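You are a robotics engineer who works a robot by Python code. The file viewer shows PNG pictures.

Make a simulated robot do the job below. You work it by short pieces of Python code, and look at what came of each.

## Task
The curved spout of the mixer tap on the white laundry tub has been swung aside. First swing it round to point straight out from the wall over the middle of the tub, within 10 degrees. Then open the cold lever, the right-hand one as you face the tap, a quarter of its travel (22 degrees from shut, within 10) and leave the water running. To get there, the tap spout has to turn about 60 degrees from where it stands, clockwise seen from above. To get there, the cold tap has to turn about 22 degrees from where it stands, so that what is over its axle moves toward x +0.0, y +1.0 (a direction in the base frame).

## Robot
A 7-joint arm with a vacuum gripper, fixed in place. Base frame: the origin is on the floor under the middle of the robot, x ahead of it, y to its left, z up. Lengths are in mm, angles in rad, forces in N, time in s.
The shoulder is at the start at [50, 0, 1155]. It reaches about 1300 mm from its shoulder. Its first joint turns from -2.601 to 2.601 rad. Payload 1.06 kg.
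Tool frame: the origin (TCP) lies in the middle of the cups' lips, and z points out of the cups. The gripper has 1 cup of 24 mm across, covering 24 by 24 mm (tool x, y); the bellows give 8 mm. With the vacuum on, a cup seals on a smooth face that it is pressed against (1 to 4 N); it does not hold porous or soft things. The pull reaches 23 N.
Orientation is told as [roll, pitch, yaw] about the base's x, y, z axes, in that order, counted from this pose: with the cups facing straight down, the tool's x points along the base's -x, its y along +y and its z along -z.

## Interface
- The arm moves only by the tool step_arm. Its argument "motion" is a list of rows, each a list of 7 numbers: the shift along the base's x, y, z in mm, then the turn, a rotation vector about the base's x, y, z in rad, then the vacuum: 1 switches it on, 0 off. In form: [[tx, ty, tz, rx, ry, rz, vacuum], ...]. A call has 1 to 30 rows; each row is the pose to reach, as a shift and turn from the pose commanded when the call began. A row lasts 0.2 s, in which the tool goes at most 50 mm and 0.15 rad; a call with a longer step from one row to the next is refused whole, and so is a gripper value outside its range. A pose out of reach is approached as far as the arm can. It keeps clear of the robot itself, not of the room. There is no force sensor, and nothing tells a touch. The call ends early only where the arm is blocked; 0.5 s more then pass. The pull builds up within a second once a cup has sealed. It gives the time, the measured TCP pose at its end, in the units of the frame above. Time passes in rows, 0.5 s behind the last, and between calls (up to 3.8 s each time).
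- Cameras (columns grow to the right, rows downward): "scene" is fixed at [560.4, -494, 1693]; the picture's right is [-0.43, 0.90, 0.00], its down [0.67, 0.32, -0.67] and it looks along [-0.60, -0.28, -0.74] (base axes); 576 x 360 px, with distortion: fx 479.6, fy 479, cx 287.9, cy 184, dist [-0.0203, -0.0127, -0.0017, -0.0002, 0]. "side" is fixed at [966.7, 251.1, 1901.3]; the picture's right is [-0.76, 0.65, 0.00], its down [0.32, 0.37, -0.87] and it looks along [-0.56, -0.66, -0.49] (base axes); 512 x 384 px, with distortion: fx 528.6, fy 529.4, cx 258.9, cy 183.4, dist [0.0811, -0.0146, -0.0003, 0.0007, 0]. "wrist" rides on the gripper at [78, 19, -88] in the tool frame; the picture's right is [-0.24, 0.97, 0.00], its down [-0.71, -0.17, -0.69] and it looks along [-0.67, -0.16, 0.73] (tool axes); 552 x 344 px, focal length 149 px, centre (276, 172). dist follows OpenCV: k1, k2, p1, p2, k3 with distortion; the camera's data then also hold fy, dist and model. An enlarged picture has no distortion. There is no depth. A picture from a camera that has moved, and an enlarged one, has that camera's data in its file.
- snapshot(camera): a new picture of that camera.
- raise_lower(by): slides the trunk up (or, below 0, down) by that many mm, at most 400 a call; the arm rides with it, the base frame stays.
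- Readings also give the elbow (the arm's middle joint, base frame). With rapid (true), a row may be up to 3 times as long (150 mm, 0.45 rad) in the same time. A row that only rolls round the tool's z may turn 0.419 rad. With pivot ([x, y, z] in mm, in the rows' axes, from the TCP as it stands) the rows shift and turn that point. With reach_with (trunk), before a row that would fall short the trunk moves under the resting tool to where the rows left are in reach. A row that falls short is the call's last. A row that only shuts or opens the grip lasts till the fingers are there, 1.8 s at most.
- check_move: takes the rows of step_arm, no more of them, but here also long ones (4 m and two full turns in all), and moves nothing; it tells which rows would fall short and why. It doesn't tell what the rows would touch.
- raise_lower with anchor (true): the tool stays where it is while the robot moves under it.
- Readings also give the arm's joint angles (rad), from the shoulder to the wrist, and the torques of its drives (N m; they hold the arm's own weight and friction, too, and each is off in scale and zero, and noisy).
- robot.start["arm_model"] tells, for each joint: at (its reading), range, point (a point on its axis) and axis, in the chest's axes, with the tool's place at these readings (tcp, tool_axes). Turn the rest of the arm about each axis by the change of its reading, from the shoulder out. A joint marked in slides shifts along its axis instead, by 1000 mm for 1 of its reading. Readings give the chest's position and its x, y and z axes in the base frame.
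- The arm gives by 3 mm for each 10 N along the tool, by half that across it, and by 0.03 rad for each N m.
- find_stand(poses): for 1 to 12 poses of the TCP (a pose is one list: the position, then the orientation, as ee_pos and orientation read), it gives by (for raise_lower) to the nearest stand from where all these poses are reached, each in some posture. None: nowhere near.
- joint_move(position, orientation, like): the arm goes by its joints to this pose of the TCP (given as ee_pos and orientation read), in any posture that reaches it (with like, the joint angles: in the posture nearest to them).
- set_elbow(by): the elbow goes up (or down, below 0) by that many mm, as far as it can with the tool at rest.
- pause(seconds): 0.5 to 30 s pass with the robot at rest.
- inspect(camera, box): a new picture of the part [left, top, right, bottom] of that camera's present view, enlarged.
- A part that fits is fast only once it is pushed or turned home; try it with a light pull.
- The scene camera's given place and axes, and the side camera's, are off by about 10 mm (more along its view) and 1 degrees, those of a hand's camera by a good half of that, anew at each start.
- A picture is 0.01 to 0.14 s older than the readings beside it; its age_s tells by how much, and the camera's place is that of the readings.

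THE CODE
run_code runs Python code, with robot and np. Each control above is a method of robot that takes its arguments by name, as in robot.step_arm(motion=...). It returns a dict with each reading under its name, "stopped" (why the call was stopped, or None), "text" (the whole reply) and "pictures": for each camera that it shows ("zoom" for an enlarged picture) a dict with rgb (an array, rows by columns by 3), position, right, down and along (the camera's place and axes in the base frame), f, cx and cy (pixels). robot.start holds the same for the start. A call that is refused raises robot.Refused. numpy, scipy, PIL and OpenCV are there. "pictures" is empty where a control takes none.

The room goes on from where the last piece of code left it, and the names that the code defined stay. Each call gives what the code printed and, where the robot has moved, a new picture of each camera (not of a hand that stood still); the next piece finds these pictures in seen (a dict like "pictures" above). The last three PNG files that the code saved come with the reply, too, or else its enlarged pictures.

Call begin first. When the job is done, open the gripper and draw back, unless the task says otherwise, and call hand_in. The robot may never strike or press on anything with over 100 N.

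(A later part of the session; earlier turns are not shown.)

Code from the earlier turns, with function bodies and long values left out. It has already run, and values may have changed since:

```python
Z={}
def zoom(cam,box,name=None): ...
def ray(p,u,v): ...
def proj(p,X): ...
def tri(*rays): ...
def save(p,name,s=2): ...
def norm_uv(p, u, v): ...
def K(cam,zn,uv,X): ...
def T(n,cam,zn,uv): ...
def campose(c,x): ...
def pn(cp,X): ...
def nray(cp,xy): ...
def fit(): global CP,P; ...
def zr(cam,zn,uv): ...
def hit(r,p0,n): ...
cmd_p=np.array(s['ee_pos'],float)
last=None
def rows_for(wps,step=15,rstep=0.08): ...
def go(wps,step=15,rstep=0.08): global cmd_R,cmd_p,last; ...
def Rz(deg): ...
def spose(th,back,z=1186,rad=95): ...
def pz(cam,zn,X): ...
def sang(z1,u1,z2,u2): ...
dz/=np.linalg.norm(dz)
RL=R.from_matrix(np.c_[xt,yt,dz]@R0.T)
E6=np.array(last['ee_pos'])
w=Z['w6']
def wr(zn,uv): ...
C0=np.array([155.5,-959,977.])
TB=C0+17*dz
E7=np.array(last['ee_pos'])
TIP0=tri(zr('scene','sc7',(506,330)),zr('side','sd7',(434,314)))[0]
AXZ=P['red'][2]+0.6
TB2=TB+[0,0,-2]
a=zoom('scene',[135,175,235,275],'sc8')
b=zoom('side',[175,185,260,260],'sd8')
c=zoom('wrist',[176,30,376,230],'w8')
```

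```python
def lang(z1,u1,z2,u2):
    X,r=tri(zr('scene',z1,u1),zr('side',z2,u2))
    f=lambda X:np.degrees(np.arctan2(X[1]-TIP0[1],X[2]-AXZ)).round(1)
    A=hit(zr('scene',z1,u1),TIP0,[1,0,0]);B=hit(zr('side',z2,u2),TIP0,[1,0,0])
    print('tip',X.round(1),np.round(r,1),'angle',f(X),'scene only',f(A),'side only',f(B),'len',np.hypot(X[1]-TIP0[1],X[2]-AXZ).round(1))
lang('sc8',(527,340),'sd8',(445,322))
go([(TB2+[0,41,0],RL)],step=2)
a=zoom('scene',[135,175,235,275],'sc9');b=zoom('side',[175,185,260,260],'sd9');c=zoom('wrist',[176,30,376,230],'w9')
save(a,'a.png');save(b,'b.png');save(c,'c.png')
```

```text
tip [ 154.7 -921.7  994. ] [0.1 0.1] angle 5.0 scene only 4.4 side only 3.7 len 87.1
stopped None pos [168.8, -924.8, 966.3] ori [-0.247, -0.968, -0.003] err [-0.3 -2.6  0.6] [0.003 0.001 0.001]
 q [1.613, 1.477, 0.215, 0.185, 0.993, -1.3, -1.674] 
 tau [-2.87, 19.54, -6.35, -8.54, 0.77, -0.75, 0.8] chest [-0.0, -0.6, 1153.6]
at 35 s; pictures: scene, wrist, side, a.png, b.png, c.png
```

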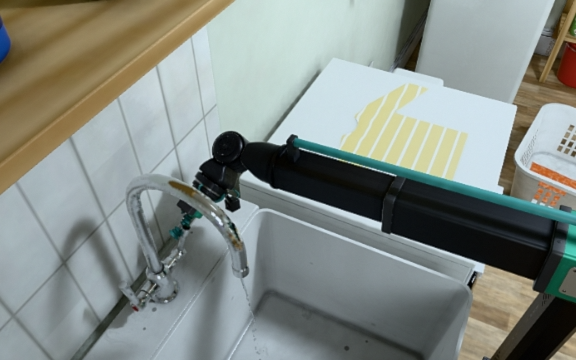

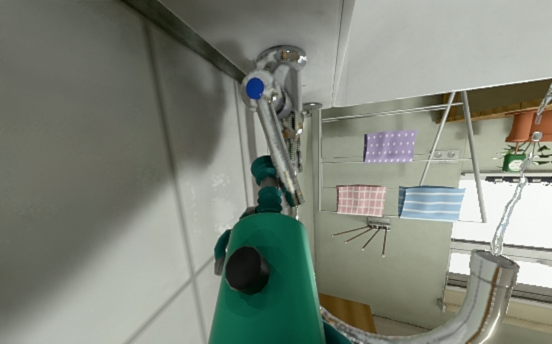

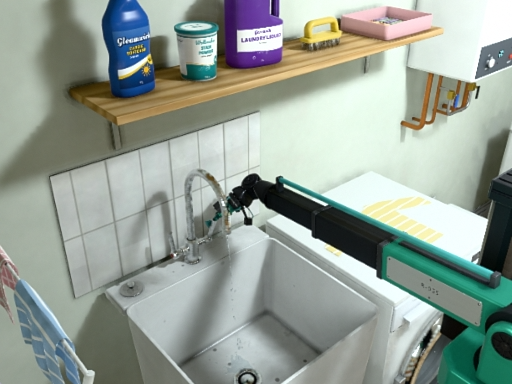

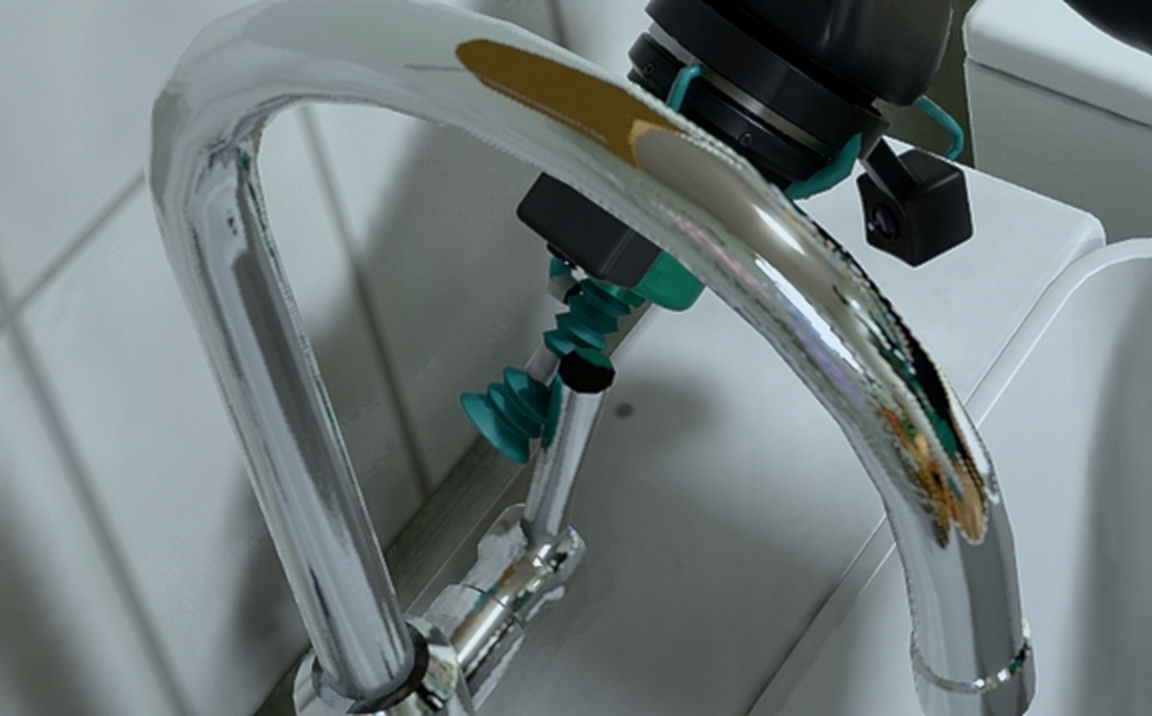

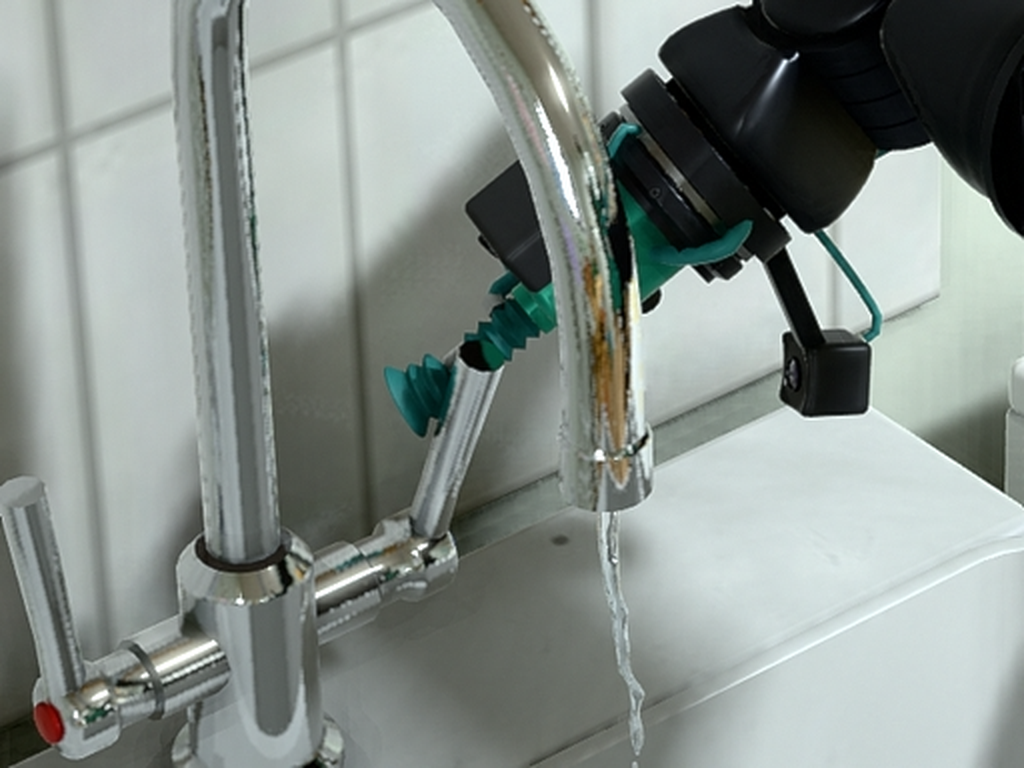

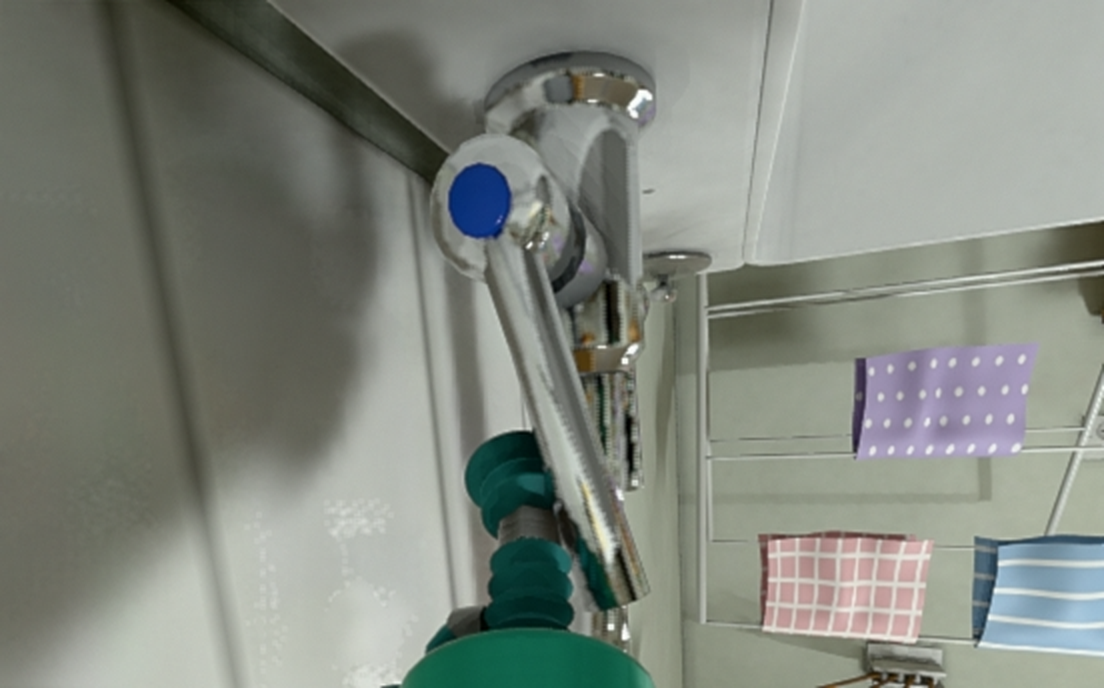

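```python
lang('sc9',(587,371),'sd9',(481,355))
def wang(zn,cap,tip):
    A=hit(wr(zn,cap),TIP0+[1,0,0],[1,0,0]);B=hit(wr(zn,tip),TIP0,[1,0,0]);d=B-A
    print(zn,A.round(1),B.round(1),np.degrees(np.arctan2(d[1],d[2])).round(1))
wang('w7',(684,136),(697,617));wang('w8',(543,182),(604,617));wang('w9',(480,199),(624,601))
```

```text
tip [ 154.1 -904.3  990.2] [0.1 0.1] angle 16.7 scene only 16.6 side only 16.2 len 86.7
w7 [ 154.5 -932.2  908. ] [ 153.5 -930.8  992.5] 0.9
w8 [ 154.5 -932.5  908.3] [ 153.5 -924.4  991.1] 5.6
w9 [ 154.5 -931.9  907.6] [ 153.5 -906.1  987.7] 17.8
at 35 s; pictures: none, as the robot has not moved
```

```python
go([(TB2+[0,47,0],RL)],step=1.5)
go([(TB2+[0,25,3],RL)],step=4)
a=zoom('scene',[135,175,235,275],'sc10');b=zoom('side',[175,185,260,260],'sd10');c=zoom('wrist',[176,30,376,230],'w10')
save(a,'a.png');save(b,'b.png');save(c,'c.png')
```

```text
stopped None pos [168.8, -918.5, 966.9] ori [-0.247, -0.968, -0.003] err [-0.3 -2.3  1.2] [0.003 0.001 0.001]
 q [1.611, 1.477, 0.211, 0.183, 0.993, -1.3, -1.674] 
 tau [-2.08, 19.84, -6.49, -8.81, 0.77, -0.61, 0.76] chest [0.1, -0.6, 1153.6]
stopped None pos [169.3, -938.0, 968.8] ori [-0.247, -0.968, -0.005] err [0.2 0.2 0.1] [ 0.003  0.001 -0.001]
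 q [1.609, 1.482, 0.222, 0.192, 0.991, -1.302, -1.667] 
 tau [-1.38, 20.32, -1.7, -3.87, 0.76, 0.11, 0.7] chest [0.1, -0.3, 1153.6]
at 42 s; pictures: scene, wrist, side, a.png, b.png, c.png
```

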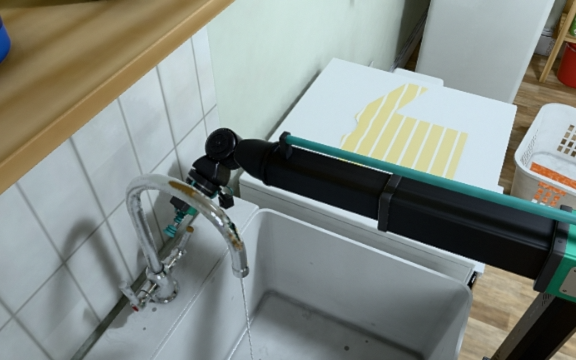

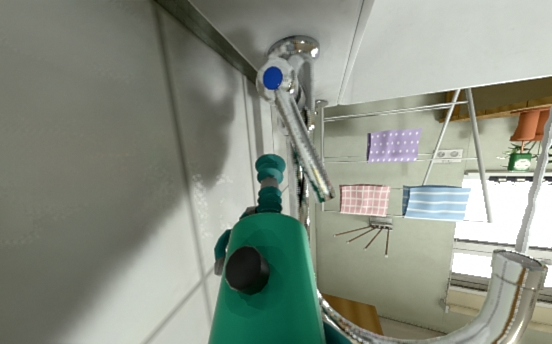

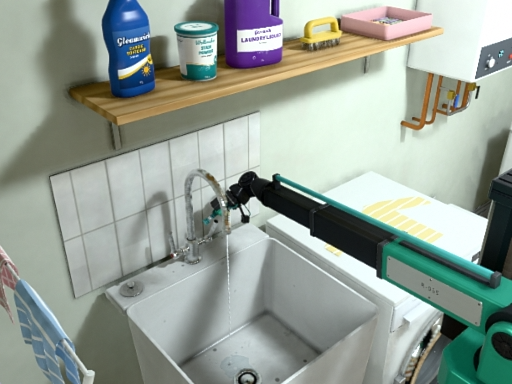

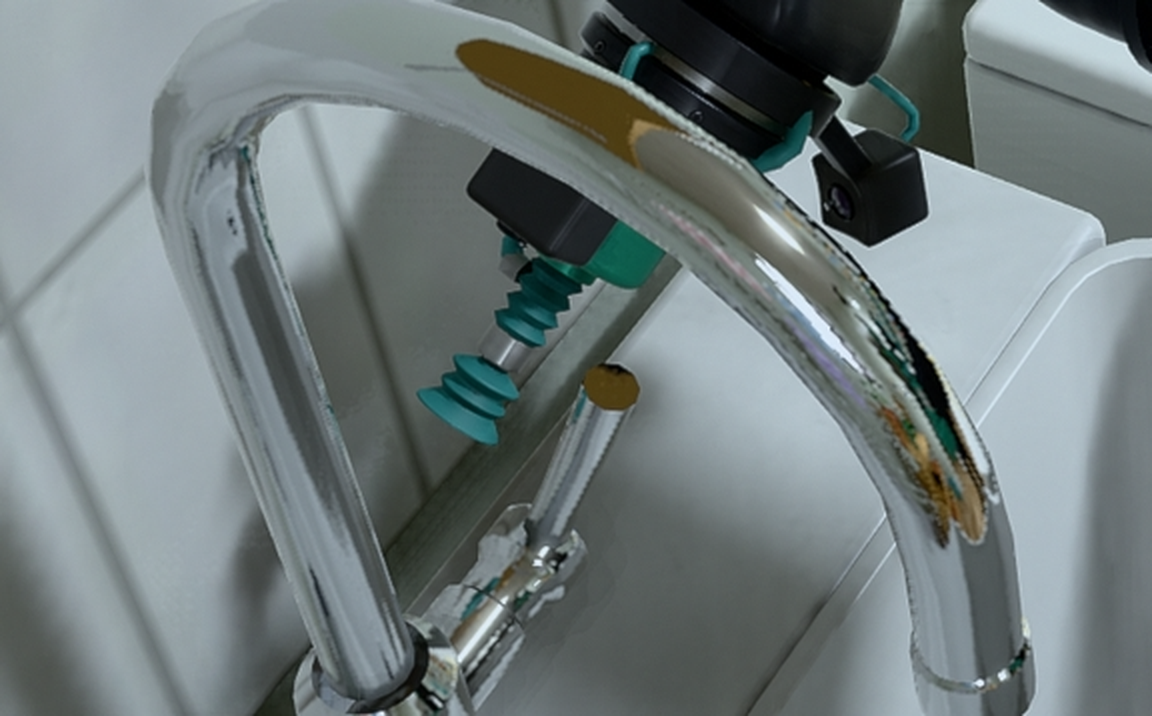

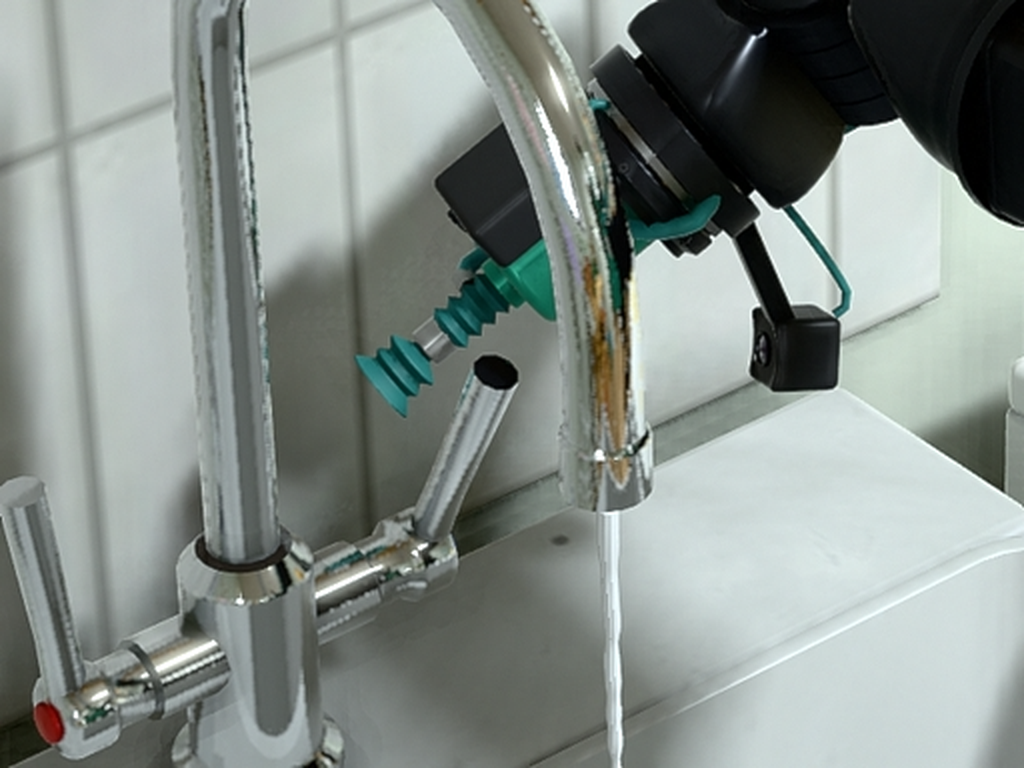

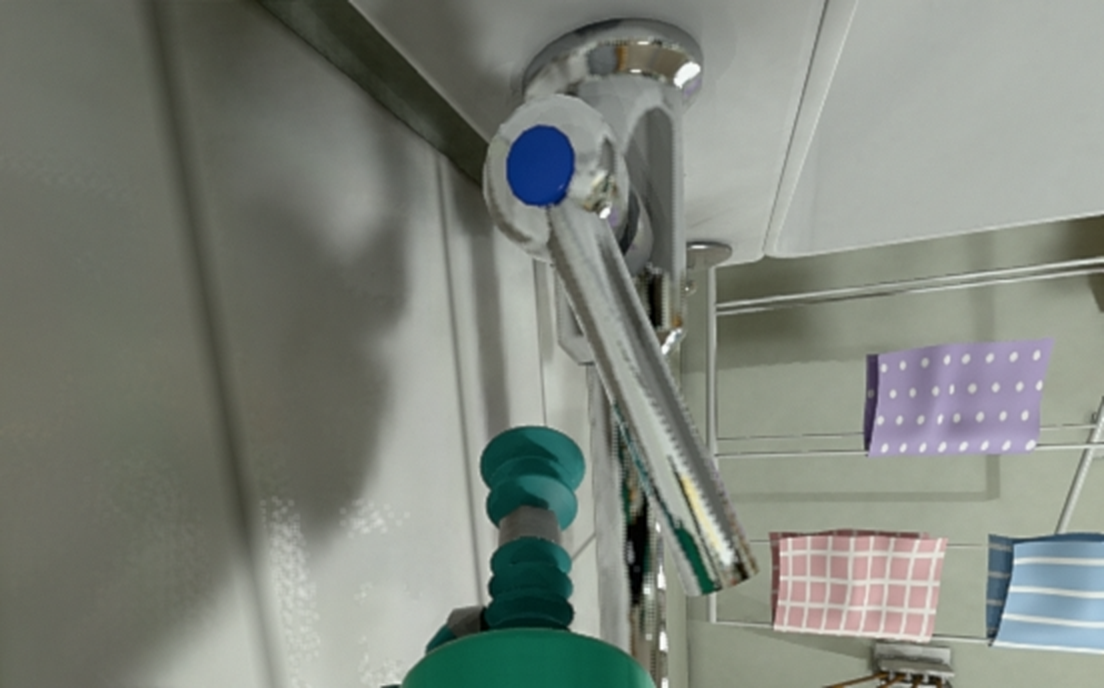

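```python
lang('sc10',(611,387),'sd10',(496,373));wang('w10',(541,165),(725,585))
p=cmd_p.copy()
go([(p-60*dz+[0,-4,4],RL)],step=8)
wps=[([80,-890,1070],RL),([60,-760,1150],RL)]
print(robot.check_move(motion=rows_for(wps,25))['text'])
go(wps,step=20)
robot.pause(seconds=3)
a=zoom('scene',[135,175,235,275],'sc11');b=zoom('side',[175,185,260,260],'sd11');c=zoom('side',[110,150,390,384],'sd12')
save(a,'a.png');save(b,'b.png');save(c,'c.png')
```

```text
tip [ 153.4 -898.   986.4] [0.1 0.1] angle 21.5 scene only 21.5 side only 21.6 len 85.2
w10 [ 154.5 -931.   908.2] [ 153.5 -899.6  985.2] 22.2
stopped None pos [122.4, -927.6, 1005.7] ori [-0.246, -0.968, -0.005] err [ 1.2 -0.3  0.1] [ 0.003  0.001 -0.   ]
 q [1.665, 1.522, 0.216, 0.188, 0.986, -1.37, -1.663] 
 tau [-1.14, 20.27, -1.18, -2.65, 0.77, 0.05, 0.65] chest [0.2, -0.4, 1153.6]
every row is in reach
stopped None pos [60.2, -759.3, 1151.4] ori [-0.247, -0.968, -0.005] err [0.2 0.7 1.4] [ 0.003  0.001 -0.001]
 q [1.77, 1.71, 0.14, 0.113, 0.981, -1.562, -1.564] 
 tau [-1.76, 15.86, 5.32, 2.62, 0.85, -0.02, 0.69] chest [0.1, -0.4, 1153.6]
at 50 s; pictures: scene, wrist, side, a.png, b.png, c.png
```

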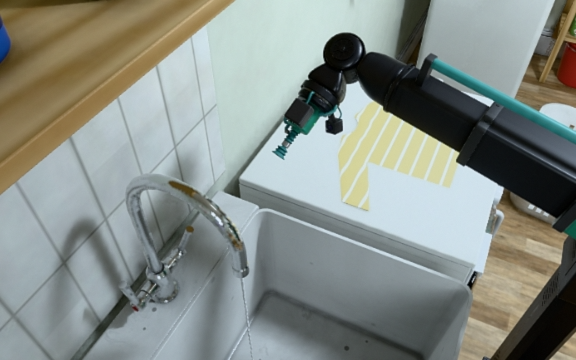

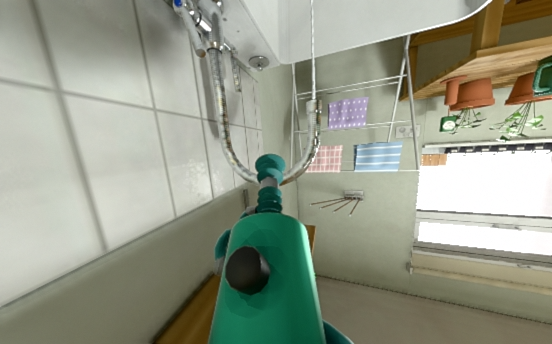

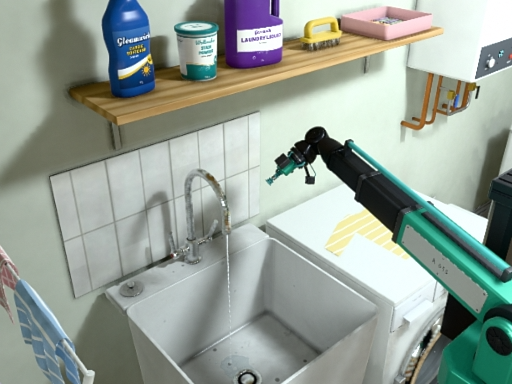

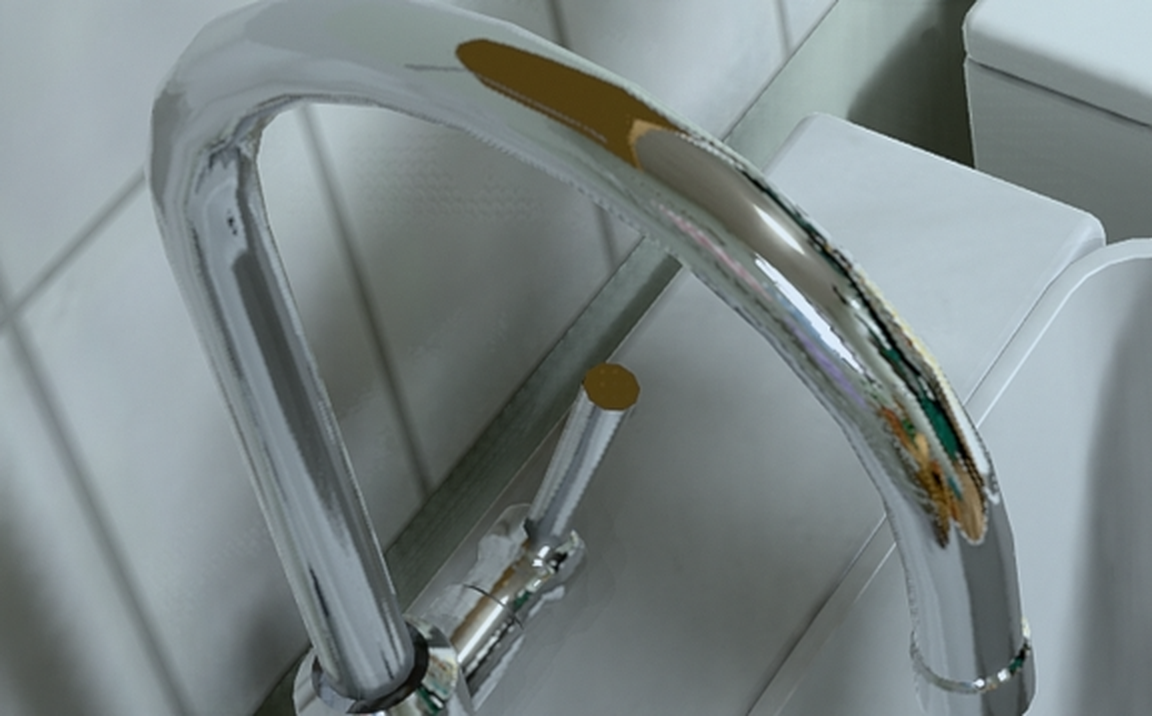

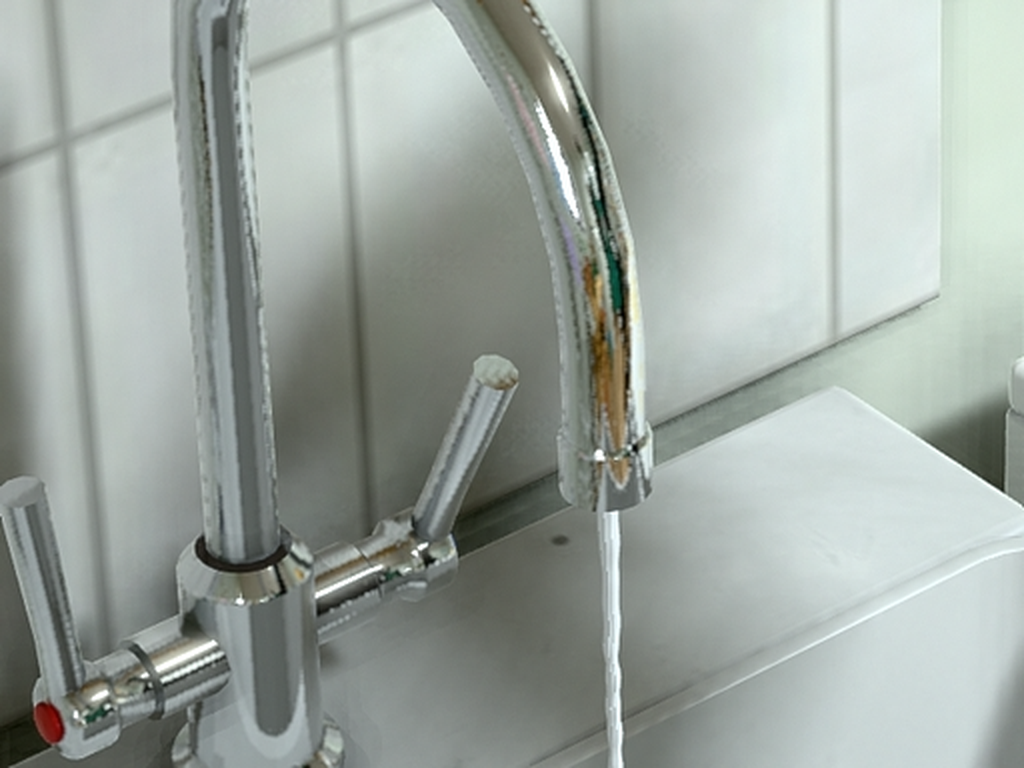

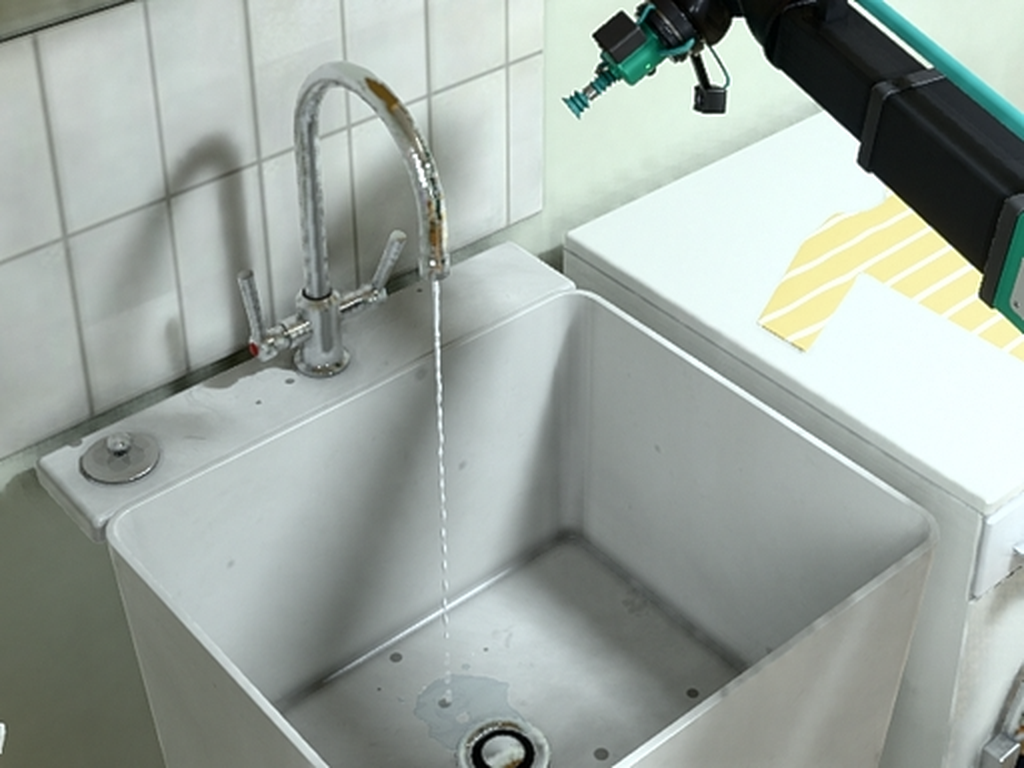

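Request:
hand_in()

```text
Handed in.
```

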